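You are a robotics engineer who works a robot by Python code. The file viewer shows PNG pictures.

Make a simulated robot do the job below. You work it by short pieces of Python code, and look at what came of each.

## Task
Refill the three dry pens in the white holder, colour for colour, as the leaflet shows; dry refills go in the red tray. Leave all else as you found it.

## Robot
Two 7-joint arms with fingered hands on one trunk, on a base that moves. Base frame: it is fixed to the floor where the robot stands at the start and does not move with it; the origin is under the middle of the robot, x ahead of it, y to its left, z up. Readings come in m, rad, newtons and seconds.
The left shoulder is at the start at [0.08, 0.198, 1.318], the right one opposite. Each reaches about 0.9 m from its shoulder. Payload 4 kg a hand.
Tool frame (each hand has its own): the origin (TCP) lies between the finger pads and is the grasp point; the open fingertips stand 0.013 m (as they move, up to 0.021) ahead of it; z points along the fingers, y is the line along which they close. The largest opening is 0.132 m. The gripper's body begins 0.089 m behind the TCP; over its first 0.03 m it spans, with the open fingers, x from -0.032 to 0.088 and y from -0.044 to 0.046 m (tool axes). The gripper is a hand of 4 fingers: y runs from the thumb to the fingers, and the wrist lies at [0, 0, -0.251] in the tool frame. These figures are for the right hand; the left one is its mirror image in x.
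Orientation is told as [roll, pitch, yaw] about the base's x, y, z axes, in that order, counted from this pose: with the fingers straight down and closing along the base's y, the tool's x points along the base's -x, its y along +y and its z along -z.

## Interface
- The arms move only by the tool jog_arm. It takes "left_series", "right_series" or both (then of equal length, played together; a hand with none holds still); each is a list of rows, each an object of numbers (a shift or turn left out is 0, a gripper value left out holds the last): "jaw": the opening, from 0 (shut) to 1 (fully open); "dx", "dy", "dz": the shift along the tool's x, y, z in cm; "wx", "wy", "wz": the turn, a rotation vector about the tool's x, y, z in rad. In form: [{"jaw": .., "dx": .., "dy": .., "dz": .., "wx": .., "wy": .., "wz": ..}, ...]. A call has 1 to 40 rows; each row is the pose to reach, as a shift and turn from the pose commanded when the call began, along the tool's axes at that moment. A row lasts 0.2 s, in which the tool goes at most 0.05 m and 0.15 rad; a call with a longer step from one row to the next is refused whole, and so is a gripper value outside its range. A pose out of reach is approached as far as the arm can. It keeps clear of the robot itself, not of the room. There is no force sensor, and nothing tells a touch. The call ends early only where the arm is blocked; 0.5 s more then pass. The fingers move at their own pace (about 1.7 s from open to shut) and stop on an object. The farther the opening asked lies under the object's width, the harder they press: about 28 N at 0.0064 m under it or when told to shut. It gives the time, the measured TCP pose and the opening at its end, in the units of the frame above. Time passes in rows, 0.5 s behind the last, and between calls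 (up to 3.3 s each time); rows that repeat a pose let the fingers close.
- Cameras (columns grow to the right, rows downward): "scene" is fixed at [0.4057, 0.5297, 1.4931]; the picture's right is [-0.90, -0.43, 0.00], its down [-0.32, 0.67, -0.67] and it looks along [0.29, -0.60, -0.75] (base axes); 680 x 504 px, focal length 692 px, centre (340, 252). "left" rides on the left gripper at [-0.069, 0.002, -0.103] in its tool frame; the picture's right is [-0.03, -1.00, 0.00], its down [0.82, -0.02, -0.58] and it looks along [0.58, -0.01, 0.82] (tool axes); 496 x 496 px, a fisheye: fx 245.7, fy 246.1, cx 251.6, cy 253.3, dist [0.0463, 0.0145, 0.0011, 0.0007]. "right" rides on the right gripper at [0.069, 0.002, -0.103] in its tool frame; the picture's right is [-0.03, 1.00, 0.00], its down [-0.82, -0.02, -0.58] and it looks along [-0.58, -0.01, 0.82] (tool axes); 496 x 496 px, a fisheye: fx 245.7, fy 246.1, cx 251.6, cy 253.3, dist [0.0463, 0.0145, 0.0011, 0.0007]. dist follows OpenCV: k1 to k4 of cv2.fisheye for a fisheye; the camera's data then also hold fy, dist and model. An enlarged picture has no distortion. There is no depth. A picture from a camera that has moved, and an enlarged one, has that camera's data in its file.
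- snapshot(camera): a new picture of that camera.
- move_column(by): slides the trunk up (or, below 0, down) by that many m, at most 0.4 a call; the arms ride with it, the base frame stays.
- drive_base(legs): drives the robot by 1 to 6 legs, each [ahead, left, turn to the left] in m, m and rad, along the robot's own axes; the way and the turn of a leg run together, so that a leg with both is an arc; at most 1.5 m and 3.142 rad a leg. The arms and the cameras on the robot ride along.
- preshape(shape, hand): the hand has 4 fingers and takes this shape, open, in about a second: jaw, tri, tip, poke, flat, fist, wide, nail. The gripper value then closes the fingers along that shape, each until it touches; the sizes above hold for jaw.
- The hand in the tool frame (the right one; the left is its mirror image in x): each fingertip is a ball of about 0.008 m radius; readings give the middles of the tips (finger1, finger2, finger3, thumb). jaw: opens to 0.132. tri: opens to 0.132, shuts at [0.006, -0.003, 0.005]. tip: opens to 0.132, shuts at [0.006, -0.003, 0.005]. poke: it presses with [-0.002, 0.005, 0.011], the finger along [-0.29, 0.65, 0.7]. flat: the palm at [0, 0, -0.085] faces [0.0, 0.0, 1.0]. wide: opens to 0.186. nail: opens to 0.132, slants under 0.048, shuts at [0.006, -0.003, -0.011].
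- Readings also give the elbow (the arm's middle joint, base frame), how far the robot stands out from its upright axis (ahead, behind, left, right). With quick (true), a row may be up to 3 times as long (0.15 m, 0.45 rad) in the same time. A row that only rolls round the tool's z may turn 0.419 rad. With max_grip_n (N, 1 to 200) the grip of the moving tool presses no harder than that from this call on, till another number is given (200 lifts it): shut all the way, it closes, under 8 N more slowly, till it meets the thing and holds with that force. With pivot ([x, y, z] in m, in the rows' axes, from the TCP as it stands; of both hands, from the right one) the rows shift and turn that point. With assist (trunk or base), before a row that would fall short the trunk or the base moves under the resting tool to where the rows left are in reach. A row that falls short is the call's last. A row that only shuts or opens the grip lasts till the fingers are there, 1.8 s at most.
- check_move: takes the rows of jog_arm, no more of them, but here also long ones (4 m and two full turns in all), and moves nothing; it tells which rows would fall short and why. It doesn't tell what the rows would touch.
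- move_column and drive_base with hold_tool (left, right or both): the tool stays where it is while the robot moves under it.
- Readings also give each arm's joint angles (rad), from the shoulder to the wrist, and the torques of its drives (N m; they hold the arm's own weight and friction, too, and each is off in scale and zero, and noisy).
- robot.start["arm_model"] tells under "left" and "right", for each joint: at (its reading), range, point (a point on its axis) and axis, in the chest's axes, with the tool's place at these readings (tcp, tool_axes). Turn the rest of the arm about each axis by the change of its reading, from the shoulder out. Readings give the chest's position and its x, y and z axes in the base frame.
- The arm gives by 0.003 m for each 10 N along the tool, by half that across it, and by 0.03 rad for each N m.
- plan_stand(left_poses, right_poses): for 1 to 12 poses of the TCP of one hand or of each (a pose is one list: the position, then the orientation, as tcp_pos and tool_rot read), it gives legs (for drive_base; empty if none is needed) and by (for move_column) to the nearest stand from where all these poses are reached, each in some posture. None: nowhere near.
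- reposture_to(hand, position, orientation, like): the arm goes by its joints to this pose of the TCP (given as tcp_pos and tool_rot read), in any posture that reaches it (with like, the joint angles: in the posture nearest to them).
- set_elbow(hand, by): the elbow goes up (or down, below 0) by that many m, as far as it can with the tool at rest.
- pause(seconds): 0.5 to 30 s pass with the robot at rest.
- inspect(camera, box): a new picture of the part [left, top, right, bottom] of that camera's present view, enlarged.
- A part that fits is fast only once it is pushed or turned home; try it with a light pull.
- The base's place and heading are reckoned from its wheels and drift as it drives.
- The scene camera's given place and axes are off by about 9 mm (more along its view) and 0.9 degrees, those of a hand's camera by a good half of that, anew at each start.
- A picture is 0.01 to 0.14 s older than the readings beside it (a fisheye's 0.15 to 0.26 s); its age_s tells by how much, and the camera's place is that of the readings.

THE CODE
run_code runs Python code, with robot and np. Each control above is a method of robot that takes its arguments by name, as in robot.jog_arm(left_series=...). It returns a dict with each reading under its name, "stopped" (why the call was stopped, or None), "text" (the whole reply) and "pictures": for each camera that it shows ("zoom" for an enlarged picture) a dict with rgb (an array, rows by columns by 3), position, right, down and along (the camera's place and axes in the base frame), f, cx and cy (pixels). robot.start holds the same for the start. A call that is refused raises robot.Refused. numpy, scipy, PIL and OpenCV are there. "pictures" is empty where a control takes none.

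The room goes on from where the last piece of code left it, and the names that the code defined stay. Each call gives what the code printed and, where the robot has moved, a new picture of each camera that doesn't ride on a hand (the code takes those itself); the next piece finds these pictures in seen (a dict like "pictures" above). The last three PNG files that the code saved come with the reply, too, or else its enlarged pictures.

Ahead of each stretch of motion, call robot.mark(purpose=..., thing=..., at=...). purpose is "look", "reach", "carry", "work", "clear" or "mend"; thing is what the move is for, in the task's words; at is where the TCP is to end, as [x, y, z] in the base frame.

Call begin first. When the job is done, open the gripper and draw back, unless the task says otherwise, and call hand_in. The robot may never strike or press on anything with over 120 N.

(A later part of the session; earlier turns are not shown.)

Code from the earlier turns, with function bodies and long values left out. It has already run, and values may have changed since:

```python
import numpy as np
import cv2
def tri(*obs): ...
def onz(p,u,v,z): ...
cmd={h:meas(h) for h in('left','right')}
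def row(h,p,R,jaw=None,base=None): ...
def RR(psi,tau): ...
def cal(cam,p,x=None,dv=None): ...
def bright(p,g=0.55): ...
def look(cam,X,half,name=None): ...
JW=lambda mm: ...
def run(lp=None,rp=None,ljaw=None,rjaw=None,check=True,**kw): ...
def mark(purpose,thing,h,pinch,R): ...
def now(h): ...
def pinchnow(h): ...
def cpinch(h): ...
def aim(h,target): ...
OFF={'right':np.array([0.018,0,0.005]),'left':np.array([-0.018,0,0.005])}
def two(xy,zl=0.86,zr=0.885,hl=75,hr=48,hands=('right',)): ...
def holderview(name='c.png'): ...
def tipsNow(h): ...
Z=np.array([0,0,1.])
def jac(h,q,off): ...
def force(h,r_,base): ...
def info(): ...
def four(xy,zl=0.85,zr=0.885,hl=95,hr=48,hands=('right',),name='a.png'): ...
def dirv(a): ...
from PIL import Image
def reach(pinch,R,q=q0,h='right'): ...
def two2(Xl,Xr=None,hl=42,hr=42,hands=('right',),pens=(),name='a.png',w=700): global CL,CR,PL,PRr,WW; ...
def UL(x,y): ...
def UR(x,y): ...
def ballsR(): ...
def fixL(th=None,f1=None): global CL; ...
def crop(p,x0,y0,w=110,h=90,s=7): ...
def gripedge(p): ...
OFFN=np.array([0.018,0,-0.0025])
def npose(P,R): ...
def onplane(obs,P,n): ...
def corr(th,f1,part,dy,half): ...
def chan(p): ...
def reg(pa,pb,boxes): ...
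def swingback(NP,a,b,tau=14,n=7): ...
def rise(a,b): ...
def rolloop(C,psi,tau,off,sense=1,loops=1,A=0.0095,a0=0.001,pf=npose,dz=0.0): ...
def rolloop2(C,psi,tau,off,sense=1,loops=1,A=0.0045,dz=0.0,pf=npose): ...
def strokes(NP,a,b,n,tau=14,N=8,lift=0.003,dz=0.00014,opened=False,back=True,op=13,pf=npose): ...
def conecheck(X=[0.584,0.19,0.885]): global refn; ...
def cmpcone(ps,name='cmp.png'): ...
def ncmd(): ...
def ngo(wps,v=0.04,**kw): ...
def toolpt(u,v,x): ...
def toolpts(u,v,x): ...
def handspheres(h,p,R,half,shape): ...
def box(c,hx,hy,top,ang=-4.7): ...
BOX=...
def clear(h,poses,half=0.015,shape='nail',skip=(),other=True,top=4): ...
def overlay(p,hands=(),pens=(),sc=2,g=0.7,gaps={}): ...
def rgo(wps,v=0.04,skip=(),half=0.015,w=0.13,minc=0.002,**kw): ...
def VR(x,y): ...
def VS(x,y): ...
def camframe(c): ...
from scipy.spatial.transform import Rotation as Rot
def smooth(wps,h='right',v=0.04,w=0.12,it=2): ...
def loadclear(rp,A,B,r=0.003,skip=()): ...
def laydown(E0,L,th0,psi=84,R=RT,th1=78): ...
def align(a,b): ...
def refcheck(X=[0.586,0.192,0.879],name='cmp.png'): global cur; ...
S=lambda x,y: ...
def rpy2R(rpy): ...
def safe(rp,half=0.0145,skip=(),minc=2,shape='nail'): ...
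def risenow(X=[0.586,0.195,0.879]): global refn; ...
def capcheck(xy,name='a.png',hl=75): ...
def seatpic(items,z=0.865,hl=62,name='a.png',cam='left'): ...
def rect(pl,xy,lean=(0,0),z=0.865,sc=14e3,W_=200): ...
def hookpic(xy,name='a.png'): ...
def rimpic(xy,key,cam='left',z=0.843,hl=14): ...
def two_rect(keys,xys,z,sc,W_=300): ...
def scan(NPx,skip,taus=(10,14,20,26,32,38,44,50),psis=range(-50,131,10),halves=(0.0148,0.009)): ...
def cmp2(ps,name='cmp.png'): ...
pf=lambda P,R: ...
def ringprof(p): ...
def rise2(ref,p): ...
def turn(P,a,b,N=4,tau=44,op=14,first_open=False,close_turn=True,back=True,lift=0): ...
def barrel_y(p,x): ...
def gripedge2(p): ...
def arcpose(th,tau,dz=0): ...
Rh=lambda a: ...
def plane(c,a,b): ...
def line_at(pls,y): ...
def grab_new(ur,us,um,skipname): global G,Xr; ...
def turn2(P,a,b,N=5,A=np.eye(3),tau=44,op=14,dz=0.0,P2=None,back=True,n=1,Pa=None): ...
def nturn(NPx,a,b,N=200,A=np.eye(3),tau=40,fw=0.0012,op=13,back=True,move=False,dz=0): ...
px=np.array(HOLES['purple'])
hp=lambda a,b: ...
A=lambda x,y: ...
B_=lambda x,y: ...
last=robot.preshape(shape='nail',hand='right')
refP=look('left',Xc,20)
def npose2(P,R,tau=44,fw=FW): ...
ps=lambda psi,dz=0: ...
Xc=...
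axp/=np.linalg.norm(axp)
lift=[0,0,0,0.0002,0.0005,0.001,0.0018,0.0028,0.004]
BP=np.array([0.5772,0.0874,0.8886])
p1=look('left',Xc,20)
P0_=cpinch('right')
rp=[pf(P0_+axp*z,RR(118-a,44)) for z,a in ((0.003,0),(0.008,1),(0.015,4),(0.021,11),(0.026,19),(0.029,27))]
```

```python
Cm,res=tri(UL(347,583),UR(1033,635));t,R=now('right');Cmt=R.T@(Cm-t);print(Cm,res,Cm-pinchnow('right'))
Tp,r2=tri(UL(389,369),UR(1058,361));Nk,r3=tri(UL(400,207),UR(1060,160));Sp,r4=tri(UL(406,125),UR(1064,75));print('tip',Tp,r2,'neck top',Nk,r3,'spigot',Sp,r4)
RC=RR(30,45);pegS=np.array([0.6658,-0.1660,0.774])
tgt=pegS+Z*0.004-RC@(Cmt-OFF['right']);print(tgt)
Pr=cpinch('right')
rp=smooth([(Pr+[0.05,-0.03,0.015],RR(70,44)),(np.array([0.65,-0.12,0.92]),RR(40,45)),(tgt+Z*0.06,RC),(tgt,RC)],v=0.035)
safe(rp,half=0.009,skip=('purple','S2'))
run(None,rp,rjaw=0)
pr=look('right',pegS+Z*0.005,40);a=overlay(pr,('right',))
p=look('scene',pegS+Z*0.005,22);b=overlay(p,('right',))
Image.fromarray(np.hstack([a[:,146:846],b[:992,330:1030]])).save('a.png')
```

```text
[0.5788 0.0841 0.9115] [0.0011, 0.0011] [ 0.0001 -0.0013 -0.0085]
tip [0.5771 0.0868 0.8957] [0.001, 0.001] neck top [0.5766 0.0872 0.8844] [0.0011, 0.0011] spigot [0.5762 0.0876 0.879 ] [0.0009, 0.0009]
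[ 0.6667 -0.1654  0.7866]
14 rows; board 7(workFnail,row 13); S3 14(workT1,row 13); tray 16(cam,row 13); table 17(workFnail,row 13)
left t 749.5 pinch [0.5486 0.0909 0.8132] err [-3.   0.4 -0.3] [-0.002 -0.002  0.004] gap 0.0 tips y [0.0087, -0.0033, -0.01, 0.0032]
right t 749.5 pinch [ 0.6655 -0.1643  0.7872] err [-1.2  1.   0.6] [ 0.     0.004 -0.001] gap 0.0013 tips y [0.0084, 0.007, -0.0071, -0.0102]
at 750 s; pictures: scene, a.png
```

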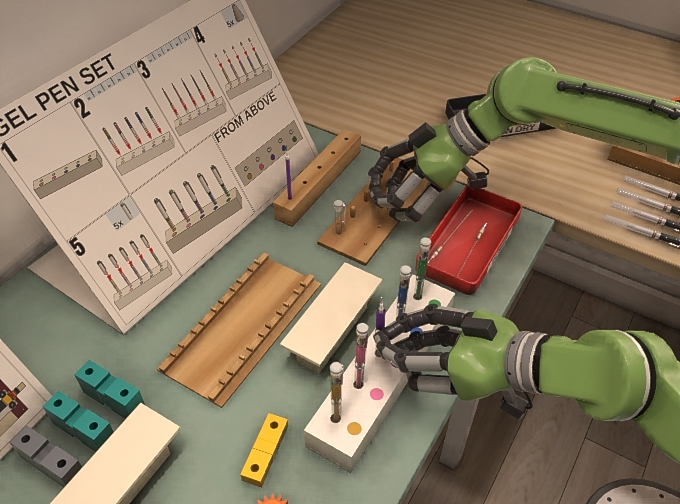

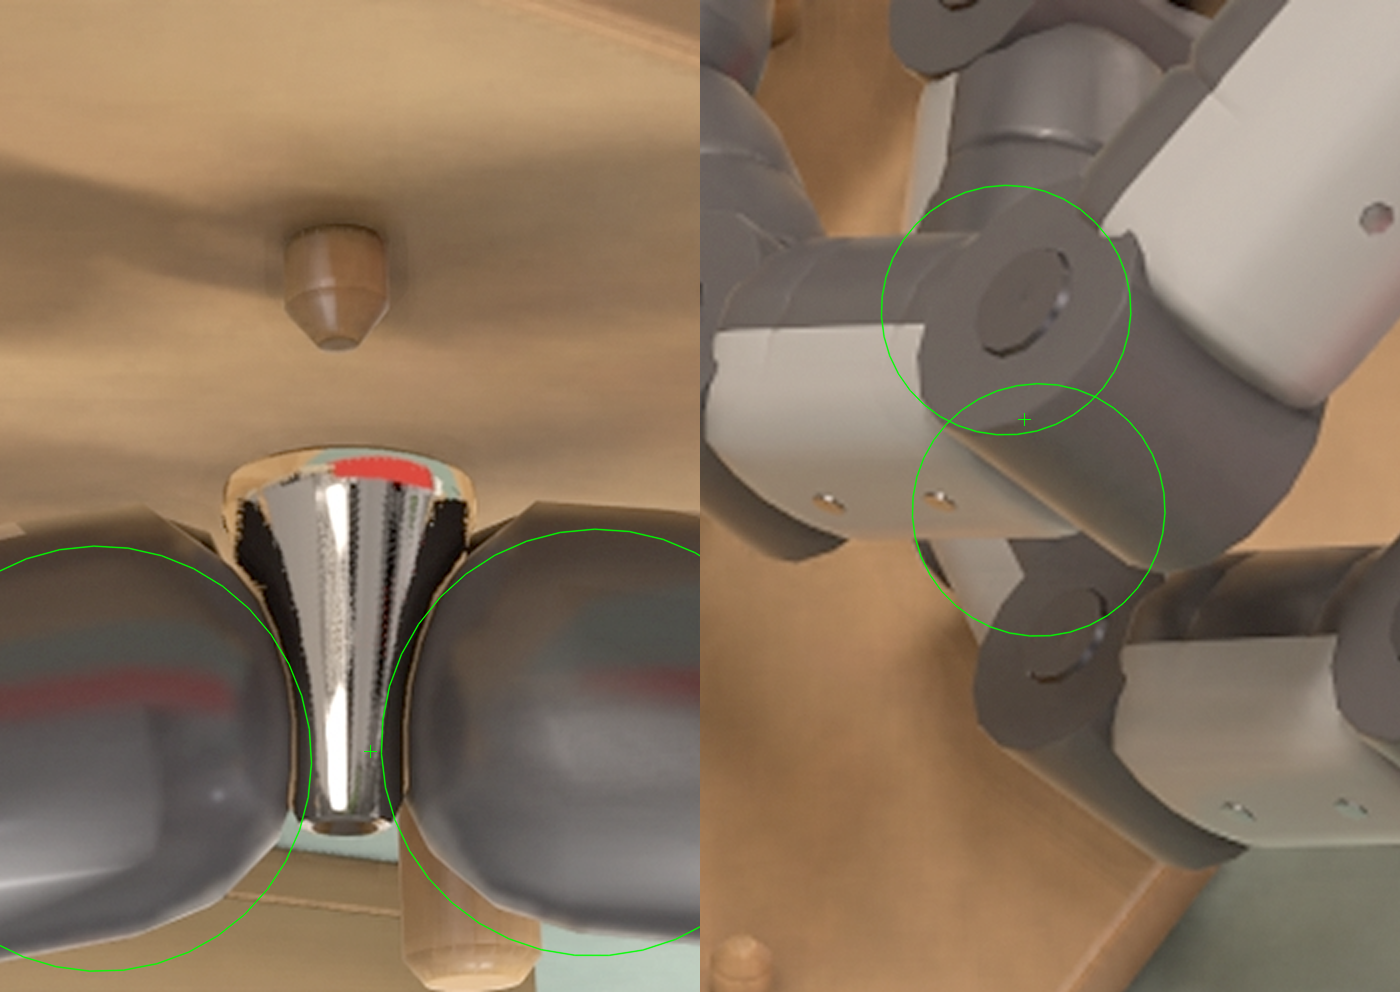

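```python
P1=cpinch('right')+dirv(30)*0.0012-dirv(120)*0.0003
BR=np.array(last['right_joint torques'])
run(None,[pf(P1-Z*z,RC) for z in (0.0005,0.003,0.006,0.0085)],rjaw=0)
info();CONEPOSE=cpinch('right').copy()
pr=look('right',pegS+Z*0.003,40);a=overlay(pr,('right',))
Image.fromarray(a).save('a.png')
ND=np.array([0.5769,0.0879,0.8816])
scan(ND,('purple',),taus=(14,18,22,26,30,34),psis=range(60,121,10),halves=(0.012,0.005))
```

```text
left t 750.8 pinch [0.5486 0.0909 0.8132] err [-3.   0.4 -0.3] [-0.002 -0.002  0.004] gap 0.0 tips y [0.0087, -0.0033, -0.01, 0.0032]
right t 750.8 pinch [ 0.6676 -0.1648  0.7786] err [-0.3  0.2  0.5] [ 0.     0.004 -0.001] gap 0.0013 tips y [0.0084, 0.007, -0.0071, -0.0102]
tips [  8.7   8.2  -3.3   0.9 -10.    6.1   3.2   0.5] [  8.4 -11.5   7.  -11.5  -7.1 -10.9 -10.2 -10.8]
F L [ 5.5 -3.5 -0.2] R [ 0.8 -0.3 -0.3]
[0.5482 0.0927 0.8137] [ 0.6675 -0.1644  0.7783]
       60   70   80   90  100  110  120
 14  -7p  -4p  -1p   0p  -1p  -2p  -5p 
 18  -4p  -2p   0p   1p   1p  -1p  -3p 
 22  -2p   0p   2p   3p   2p   1p  -1p 
 26   1p   3p   3p   4p   4p   3p   2p 
 30   4p   5p   5p   5p   5p   5p   4p 
 34   6p   7p   7p   8p   8p   7p   3b
at 751 s; pictures: scene, a.png
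```

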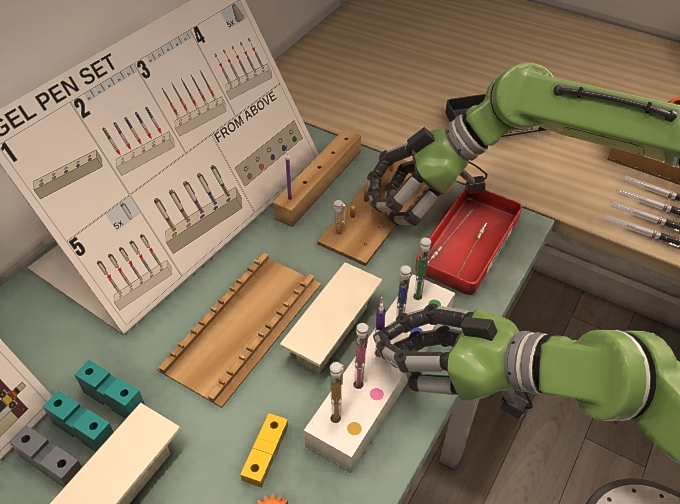

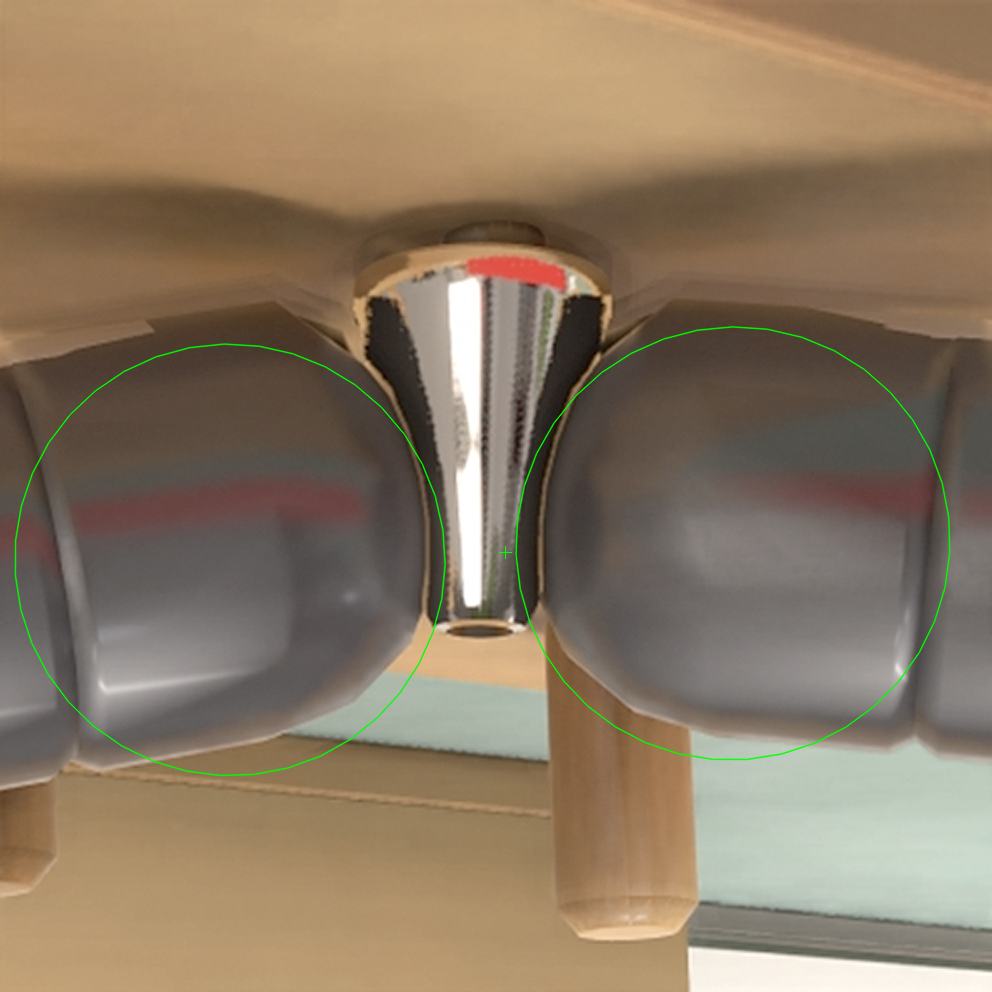

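```python
P0_=cpinch('right')
RN=RR(90,24)
robot.mark(purpose='clear',thing='purple pen cone on its peg',at=list(map(float,pf(P0_+Z*0.02,RC)[0])))
run(None,[pf(P0_,RC),pf(P0_+Z*0.008,RC),pf(P0_+Z*0.022,RC)],rjaw=JW(13))
pr=look('right',pegS+Z*0.003,40);Image.fromarray(overlay(pr,())[200:800,200:800]).save('b.png')
B1=ND+axp*0.004-RN@(OFFN-OFF['right'])
rp=smooth([(P0_+Z*0.15+[-0.01,0.04,0],RR(45,38)),(np.array([0.60,0.05,0.96]),RR(80,27)),(B1+Z*0.045,RN),(B1,RN)],v=0.035)
safe(rp,half=0.0125,skip=('purple','S2'))
robot.mark(purpose='reach',thing='dry purple refill',at=list(map(float,npose(ND,RN)[0])))
run(None,rp,rjaw=JW(9))
two2(ND+Z*0.004,hl=36,hr=40,hands=(),name='a.png');BR=np.array(last['right_joint torques'])
p=look('scene',[0.545,-0.17,0.775],62);Image.fromarray(overlay(p,())).save('c.png');ptray=p
```

```text
left t 752.7 pinch [0.5486 0.0909 0.8132] err [-3.   0.4 -0.3] [-0.002 -0.002  0.004] gap 0.0 tips y [0.0087, -0.0033, -0.01, 0.0032]
right t 752.7 pinch [ 0.667  -0.1649  0.8009] err [-0.9  0.1  0.8] [ 0.     0.004 -0.001] gap 0.0118 tips y [0.0147, 0.0137, -0.0148, -0.0152]
13 rows; pink clip 7(idleFnail,row 12); pink 9(idleFnail,row 12); other hand 26(workF0,row 12); blue 27(workF0,row 12)
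left t 756.5 pinch [0.5486 0.091  0.8132] err [-3.   0.5 -0.3] [-0.002 -0.002  0.004] gap 0.0 tips y [0.0087, -0.0033, -0.01, 0.0041]
right t 756.5 pinch [0.5774 0.0841 0.8925] err [ 0.4 -0.2 -0.9] [-0.005  0.002 -0.003] gap 0.0088 tips y [0.0121, 0.0119, -0.0136, -0.012]
at 756 s; pictures: scene, b.png, a.png, c.png
```

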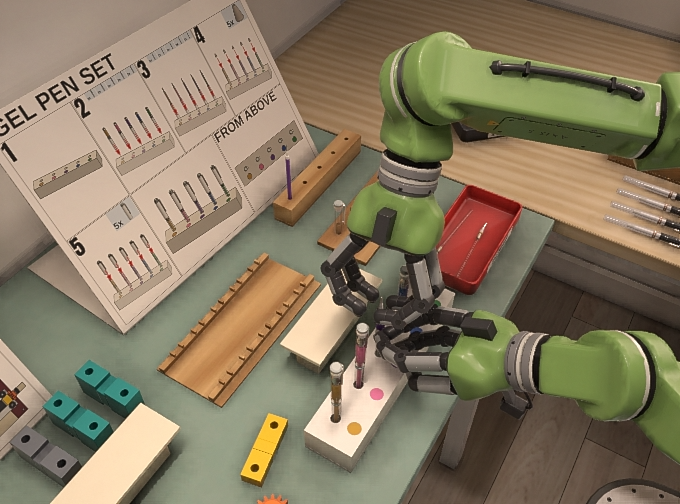

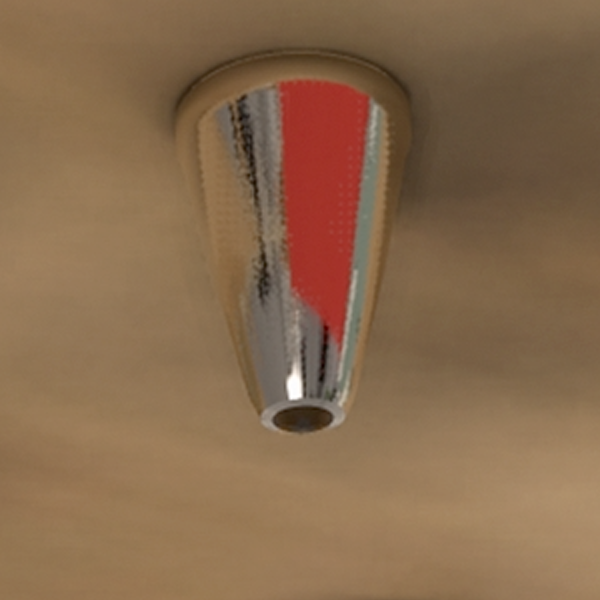

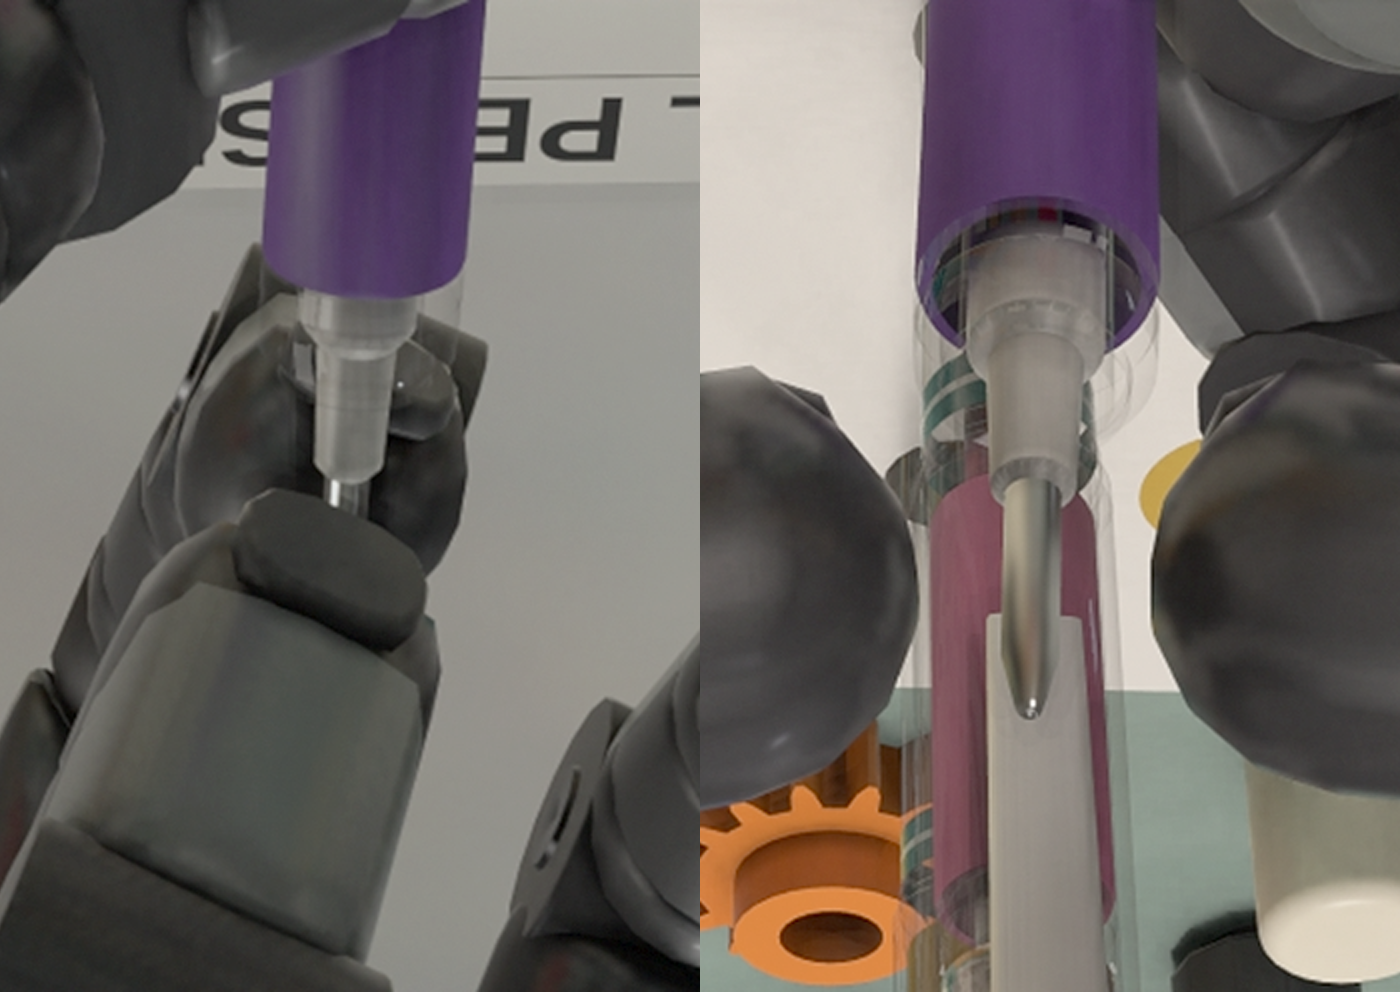

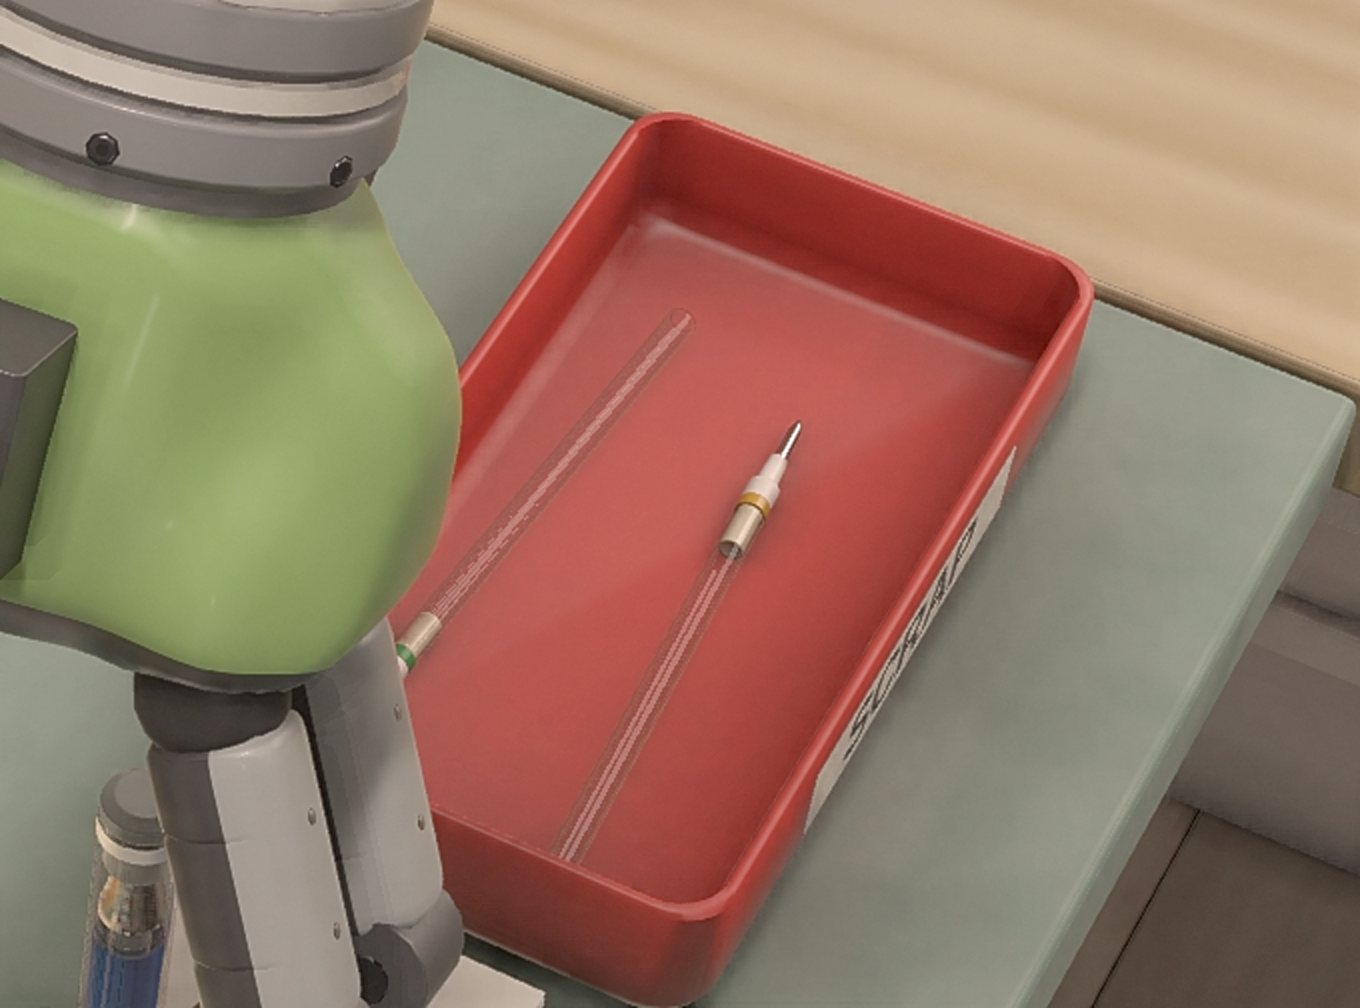

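```python
ND=ncmd()+np.array([-0.0002,-0.0001,-0.0036])
run(None,[npose(ND+Z*0.001,RN),npose(ND,RN),npose(ND,RN),npose(ND,RN)],rjaw=[JW(9)]*3+[0],max_grip_n=10)
two2(ND+Z*0.004,hl=36,hr=40,hands=(),name='a.png');info()
cs=cal('scene',ptray)
for nm,uv,z in (('rim far +x',(655,115),0.789),('rim far -x',(1085,268),0.789),('rim near -x',(700,918),0.789),('floor far +x',(645,222),0.763),('floor far -x',(1030,362),0.763),('green tail',(682,322),0.766),('green collar',(405,657),0.766),('orange tip',(798,423),0.766),('orange low',(568,855),0.766),('far wall mid',(870,182),0.789)):
    print(nm,np.round(onz(cs,uv[0]/2,uv[1]/2,z),4))
```

```text
left t 758.0 pinch [0.5486 0.0911 0.8132] err [-3.   0.6 -0.3] [-0.002 -0.002  0.004] gap 0.0 tips y [0.0087, -0.0033, -0.01, 0.0041]
right t 758.0 pinch [0.576  0.085  0.8887] err [-0.9  0.8 -1.2] [-0.006  0.003 -0.001] gap 0.0 tips y [0.0061, 0.0061, -0.0065, -0.0073]
tips [  8.7   8.2  -3.3   0.9 -10.    6.1   4.1   0. ] [  6.1 -11.5   6.1 -11.5  -6.5 -11.8  -7.3 -11. ]
F L [ 1.4 -2.2  2.7] R [0.  0.3 0.7]
[0.5482 0.0928 0.8138] [0.5769 0.084  0.8889]
rim far +x [ 0.5787 -0.2485  0.789 ]
rim far -x [ 0.4962 -0.2441  0.789 ]
rim near -x [ 0.5083 -0.0687  0.789 ]
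floor far +x [ 0.5768 -0.2484  0.763 ]
floor far -x [ 0.5013 -0.2443  0.763 ]
green tail [ 0.5611 -0.2227  0.766 ]
green collar [ 0.5767 -0.1218  0.766 ]
orange tip [ 0.5338 -0.2072  0.766 ]
orange low [ 0.536  -0.0917  0.766 ]
far wall mid [ 0.5377 -0.2488  0.789 ]
at 758 s; pictures: scene, a.png
```

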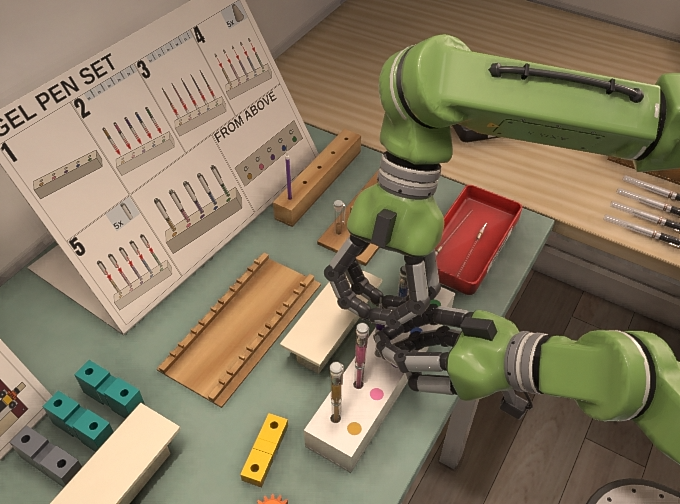

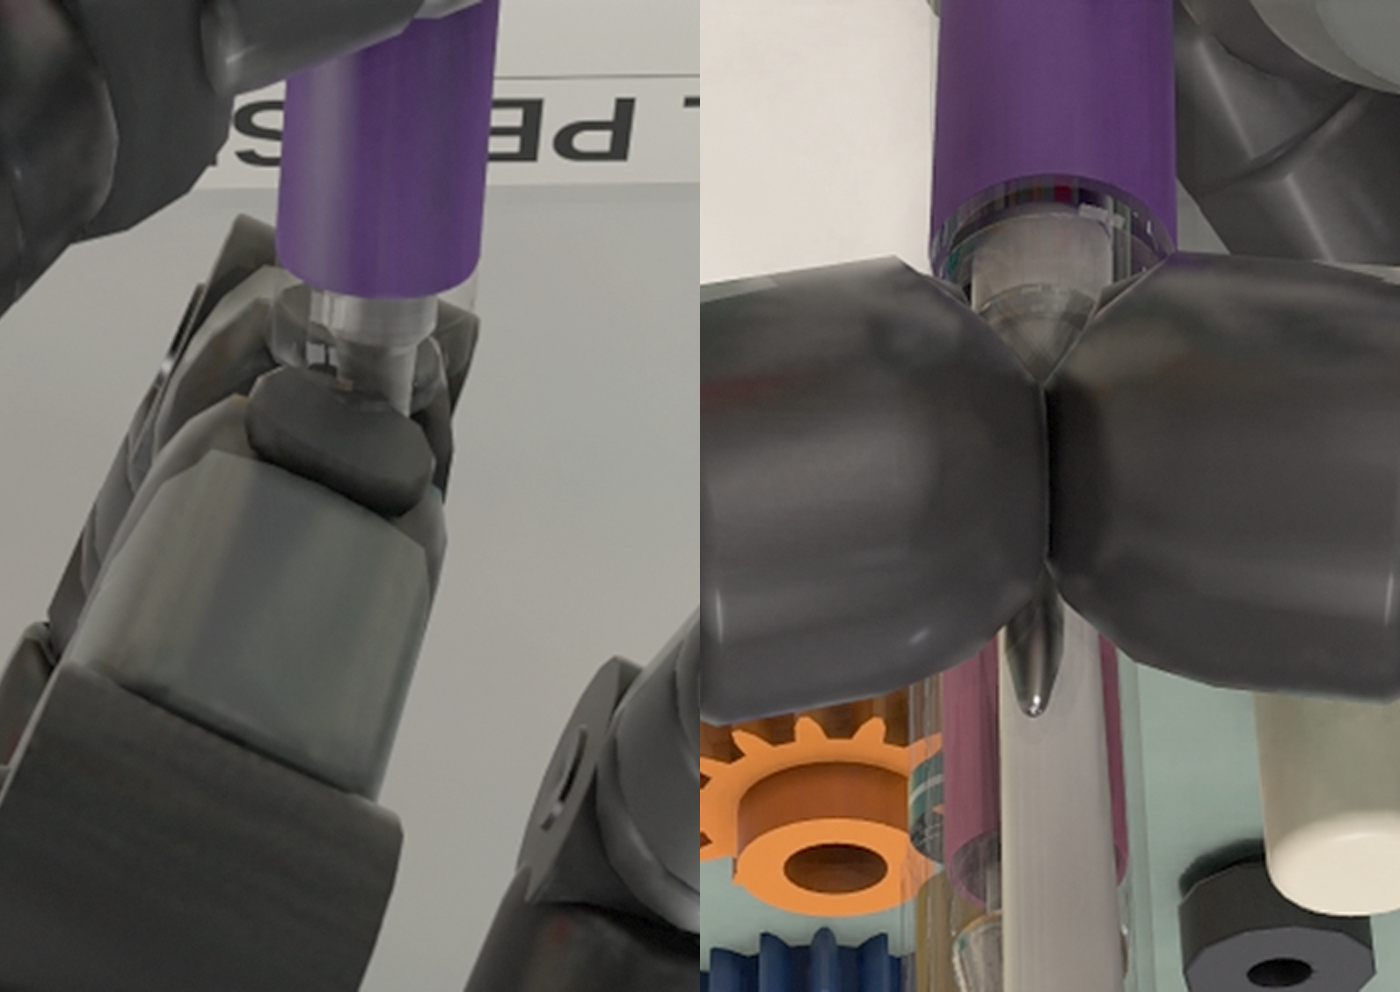

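```python
robot.mark(purpose='work',thing='dry purple refill: pull out',at=list(map(float,npose(ND+axp*0.012,RN)[0])))
run(None,[npose(ND+axp*z,RN) for z in (0,0,0.002,0.005,0.008,0.012)],rjaw=0,max_grip_n=200)
two2(ND+Z*0.004,hl=42,hr=45,hands=(),name='a.png');info()
```

```text
left t 759.7 pinch [0.5486 0.0911 0.8132] err [-3.   0.6 -0.3] [-0.002 -0.002  0.004] gap 0.0 tips y [0.0087, -0.0033, -0.01, 0.0034]
right t 759.7 pinch [0.5758 0.0841 0.9011] err [-1.7  0.5 -0.7] [-0.004  0.005 -0.001] gap 0.0 tips y [0.0074, 0.005, -0.0046, -0.0057]
tips [  8.7   8.2  -3.3   0.9 -10.    6.1   3.4   1.3] [  7.4 -10.2   5.  -12.5  -4.6 -11.8  -5.7 -10.5]
F L [ 4.1 -2.5  1. ] R [ 1.8 -0.1  1.4]
[0.5482 0.0929 0.8138] [0.5772 0.0854 0.9008]
at 760 s; pictures: scene, a.png
```

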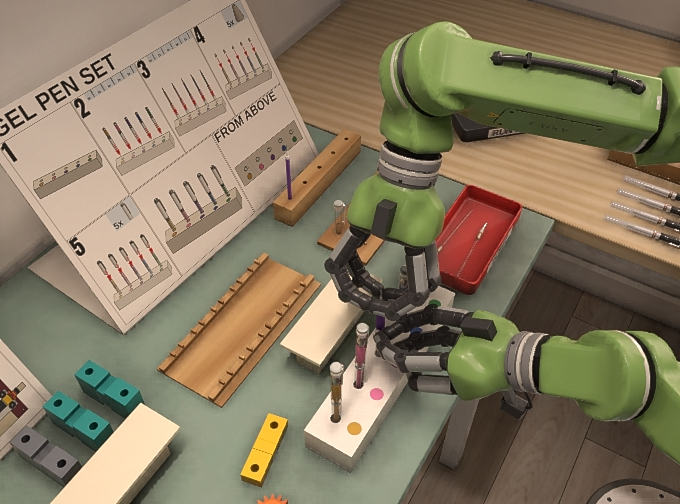

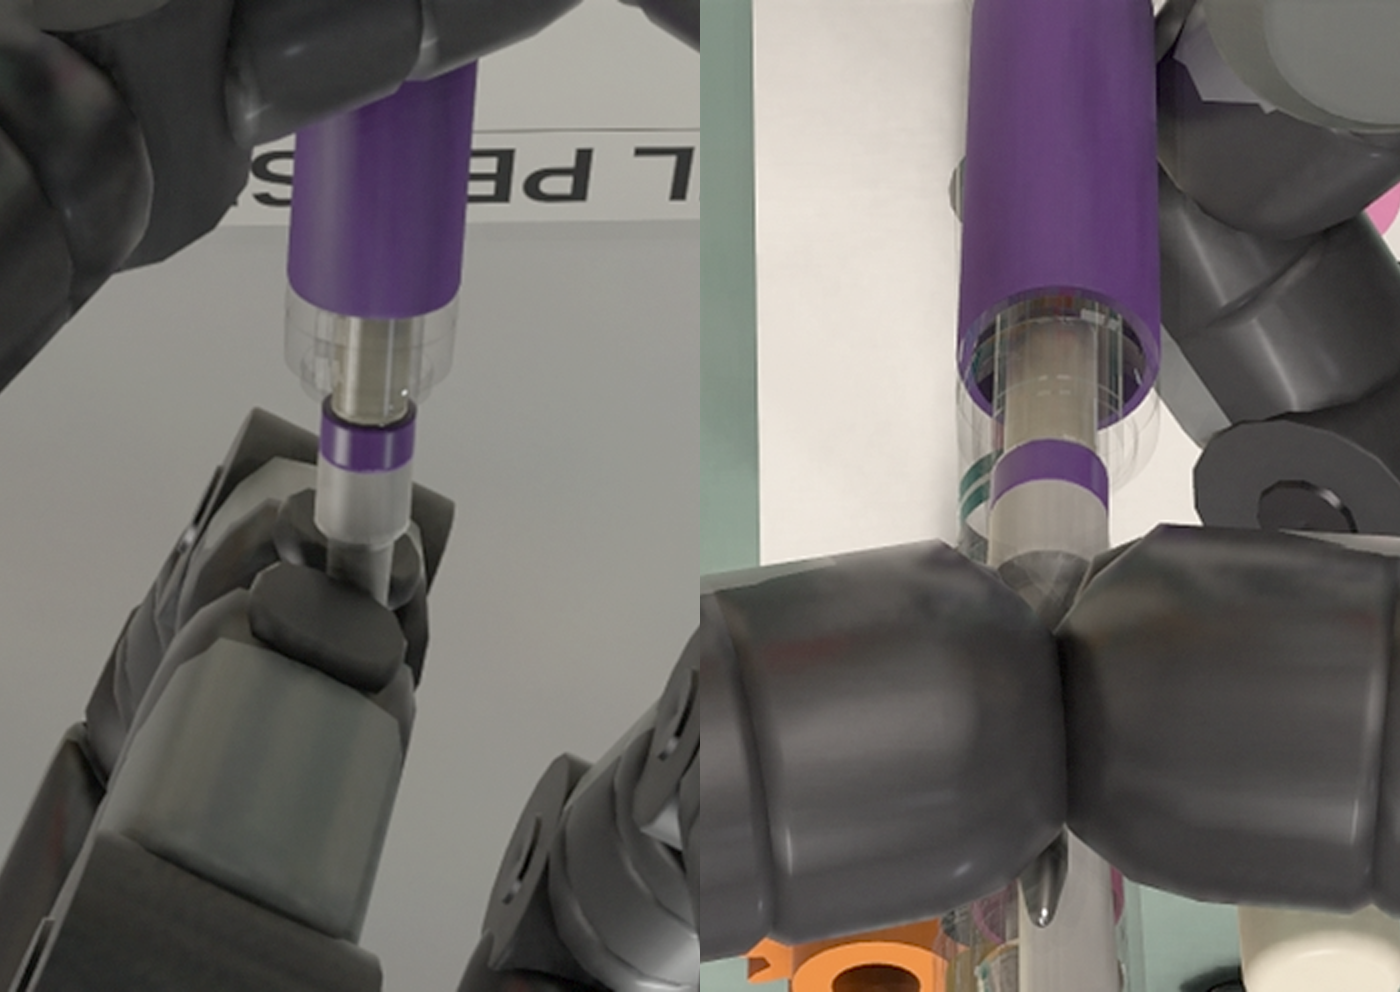

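```python
def Rroll(psi,tau,deg): return RR(psi,tau)@Rot.from_rotvec([0,0,np.radians(deg)]).as_matrix()
def n2b(N_,R): return (np.array(N_)-R@(OFFN-OFF['right']),R)
Et=OFFN+RN.T@(-axp*0.1145)
rp1=[npose(ND+axp*z,RN) for z in (0.02,0.035,0.055,0.075,0.095,0.112,0.125,0.136)]
c0=cmd['right'];cmd['right']=rp1[-1]
rp1+=smooth([n2b([0.578,0.06,1.032],RN),n2b([0.556,-0.09,1.025],RR(87,24)),n2b([0.549,-0.16,0.93],RR(86,24))],v=0.03)
cmd['right']=rp1[-1]
NE=np.array([0.546,-0.197,0.835])
wp=[n2b([0.549,-0.17,0.905],Rroll(86,27,45)),n2b([0.552,-0.185,0.885],Rroll(86,33,90)),n2b([0.549,-0.194,0.86],Rroll(86,40,135)),n2b(NE,Rroll(86,45,180))]
rp2=smooth(wp,v=0.03,w=0.14);cmd['right']=c0
print(len(rp1),len(rp2))
safe(rp1[1:],half=0.007,skip=('purple',));print(loadclear(rp1[7:],OFFN,Et,skip=('purple clip',)))
safe(rp2,half=0.007);print(loadclear(rp2,OFFN,Et))
print([np.round(p_+R_@Et,3).tolist() for p_,R_ in rp2[::3]+rp2[-1:]])
RE=Rroll(86,45,180);NF=np.array([0.546,-0.197,0.808])
sel=rp1[::2]+rp2[::2]+[rp2[-1],npose(NF,RE)]
print(robot.check_move(right_series=[row('right',*x) for x in sel])['text'])
tb=BOX.pop('tray')
BOX['tray wall']=(np.array([0.5865,-0.162]),0.0013,0.09,0.789,-0.075);BOX['tray end']=(np.array([0.549,-0.072]),0.044,0.0013,0.789,-0.075)
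BOX['tray wall2']=(np.array([0.5015,-0.156]),0.0013,0.09,0.789,-0.075);BOX['tray far']=(np.array([0.5377,-0.249]),0.044,0.0013,0.789,-0.075)
print(clear('right',[npose(NF,RE)],0.007,top=5),'|',clear('right',[npose(NF,RE)],0.013,top=3));print(npose(NF,RE)[0]+RE@Et)
BOX['tray']=tb
```

```text
19 24
18 rows; pink 31(idleFnail,row 0); blue 31(workF0,row 0); pink clip 32(idleFnail,row 0); blue clip 42(workF0,row 0)
[('purple', -1, 0), ('green', 9, 4), ('blue', 10, 2), ('green clip', 11, 4)]
24 rows; tray 18(idleFnail,row 23); table 46(idleFnail,row 23); board 76(idleF1,row 23); S4 82(idleF1,row 23)
[('tray', -2, 23), ('table', 26, 23), ('holder', 53, 22), ('green', 78, 22)]
[[0.541, -0.154, 0.814], [0.526, -0.149, 0.804], [0.515, -0.139, 0.798], [0.512, -0.127, 0.798], [0.515, -0.115, 0.799], [0.522, -0.103, 0.8], [0.535, -0.096, 0.798], [0.55, -0.093, 0.793], [0.559, -0.093, 0.789]]
right hand would fall short: row 23, 24 (row 23: joint 7 at its end (1 is at the shoulder); short by 0.002 m and 2.461 rad; another posture of the arm reaches the last pose; with assist the robot looks for a place from which the rows are in reach)
right fingertips at the last pose, as now bent (base frame): [[0.552, -0.203, 0.814], [0.548, -0.229, 0.79], [0.538, -0.229, 0.79], [0.539, -0.202, 0.814]]
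tray wall -1(idleF1,row 0); tray far 4(idleT1,row 0); tray wall2 5(idleT1,row 0); table 19(idleFnail,row 0); board 57(idleF1,row 0) | tray wall -6(idleF0,row 0); tray wall2 1(idleT1,row 0); tray far 4(idleT1,row 0)
[ 0.5587 -0.093   0.7617]
at 760 s; pictures: scene
```

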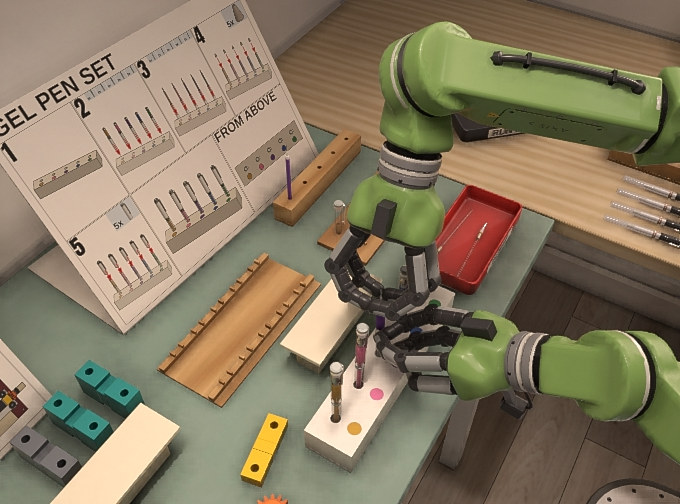

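```python
rp1=[npose(ND+axp*z,RN) for z in (0.02,0.035,0.055,0.075,0.095,0.112,0.126,0.139)]
c0=cmd['right'];cmd['right']=rp1[-1]
rp1+=smooth([n2b([0.580,0.06,1.036],RN),n2b([0.556,-0.085,1.03],RR(87,24)),n2b([0.550,-0.145,0.95],Rroll(86,24,5)),n2b([0.549,-0.165,0.915],Rroll(86,26,35))],v=0.03,w=0.14)
cmd['right']=c0
safe(rp1[1:],half=0.007,skip=('purple',));print(loadclear(rp1[7:],OFFN,Et,skip=('purple clip','purple')))
robot.mark(purpose='carry',thing='dry purple refill to the red tray',at=list(map(float,npose([0.5405,-0.195,0.8135],RE)[0])))
run(None,rp1,rjaw=0)
t,R=now('right');Eg=t+R@Et;print(Eg)
p=look('scene',Eg+Z*0.03,60);pr=look('right',Eg+Z*0.02,100)
Image.fromarray(np.hstack([overlay(p,())[:992,200:1160],overlay(pr,())[:,146:846]])).save('a.png')
```

```text
20 rows; pink 31(idleFnail,row 0); blue 31(workF0,row 0); pink clip 32(idleFnail,row 0); blue clip 42(workF0,row 0)
[('green', 13, 4), ('blue', 14, 2), ('tray', 15, 13), ('green clip', 15, 4)]
left t 764.4 pinch [0.5486 0.0909 0.8132] err [-3.   0.4 -0.3] [-0.002 -0.002  0.004] gap 0.0 tips y [0.0087, -0.0033, -0.0108, 0.0034]
right t 764.4 pinch [ 0.5489 -0.1684  0.9211] err [ 0.3  0.2 -1.6] [-0.001  0.002 -0.006] gap 0.0 tips y [0.0036, 0.005, -0.0052, -0.0039]
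[ 0.5231 -0.144   0.805 ]
at 765 s; pictures: scene, a.png
```

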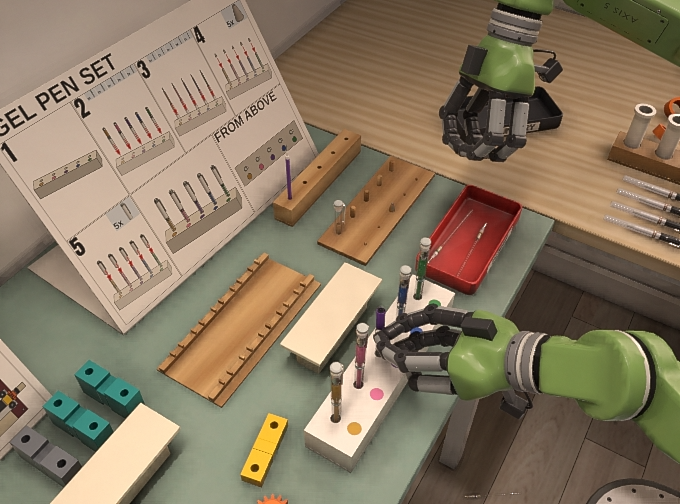

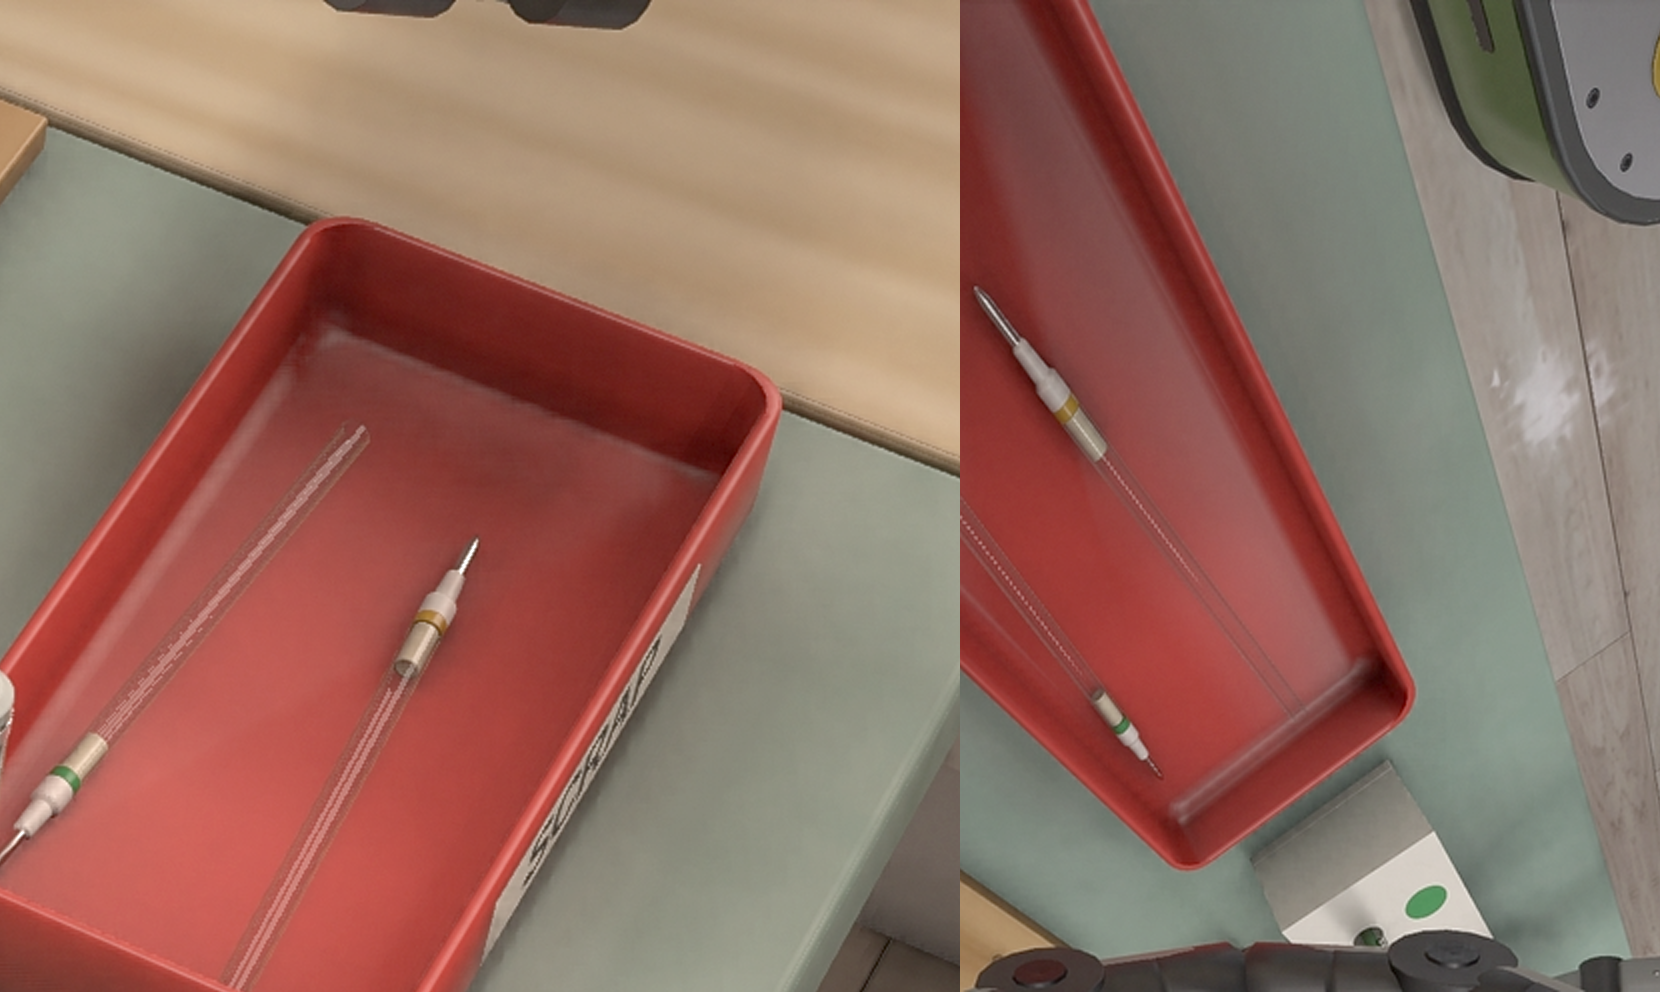

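```python
pz=robot.inspect(camera='scene',box=[440,450,560,504])['pictures']['zoom'];pz['cam']='scene'
print(pz['rgb'].shape)
Image.fromarray(cv2.resize(bright(pz,0.6),None,fx=2,fy=2,interpolation=cv2.INTER_CUBIC)).save('a.png')
pl=look('left',[*px,0.87],70)
Image.fromarray(overlay(pl,())).save('b.png')
b=robot.snapshot(camera='right')['pictures']['right'];b2=robot.snapshot(camera='left')['pictures']['left']
Image.fromarray(np.hstack([cv2.resize(bright(x,0.7),None,fx=1.7,fy=1.7) for x in (b,b2)])).save('c.png')
```

```text
(504, 680, 3)
at 769 s; pictures: a.png, b.png, c.png
```

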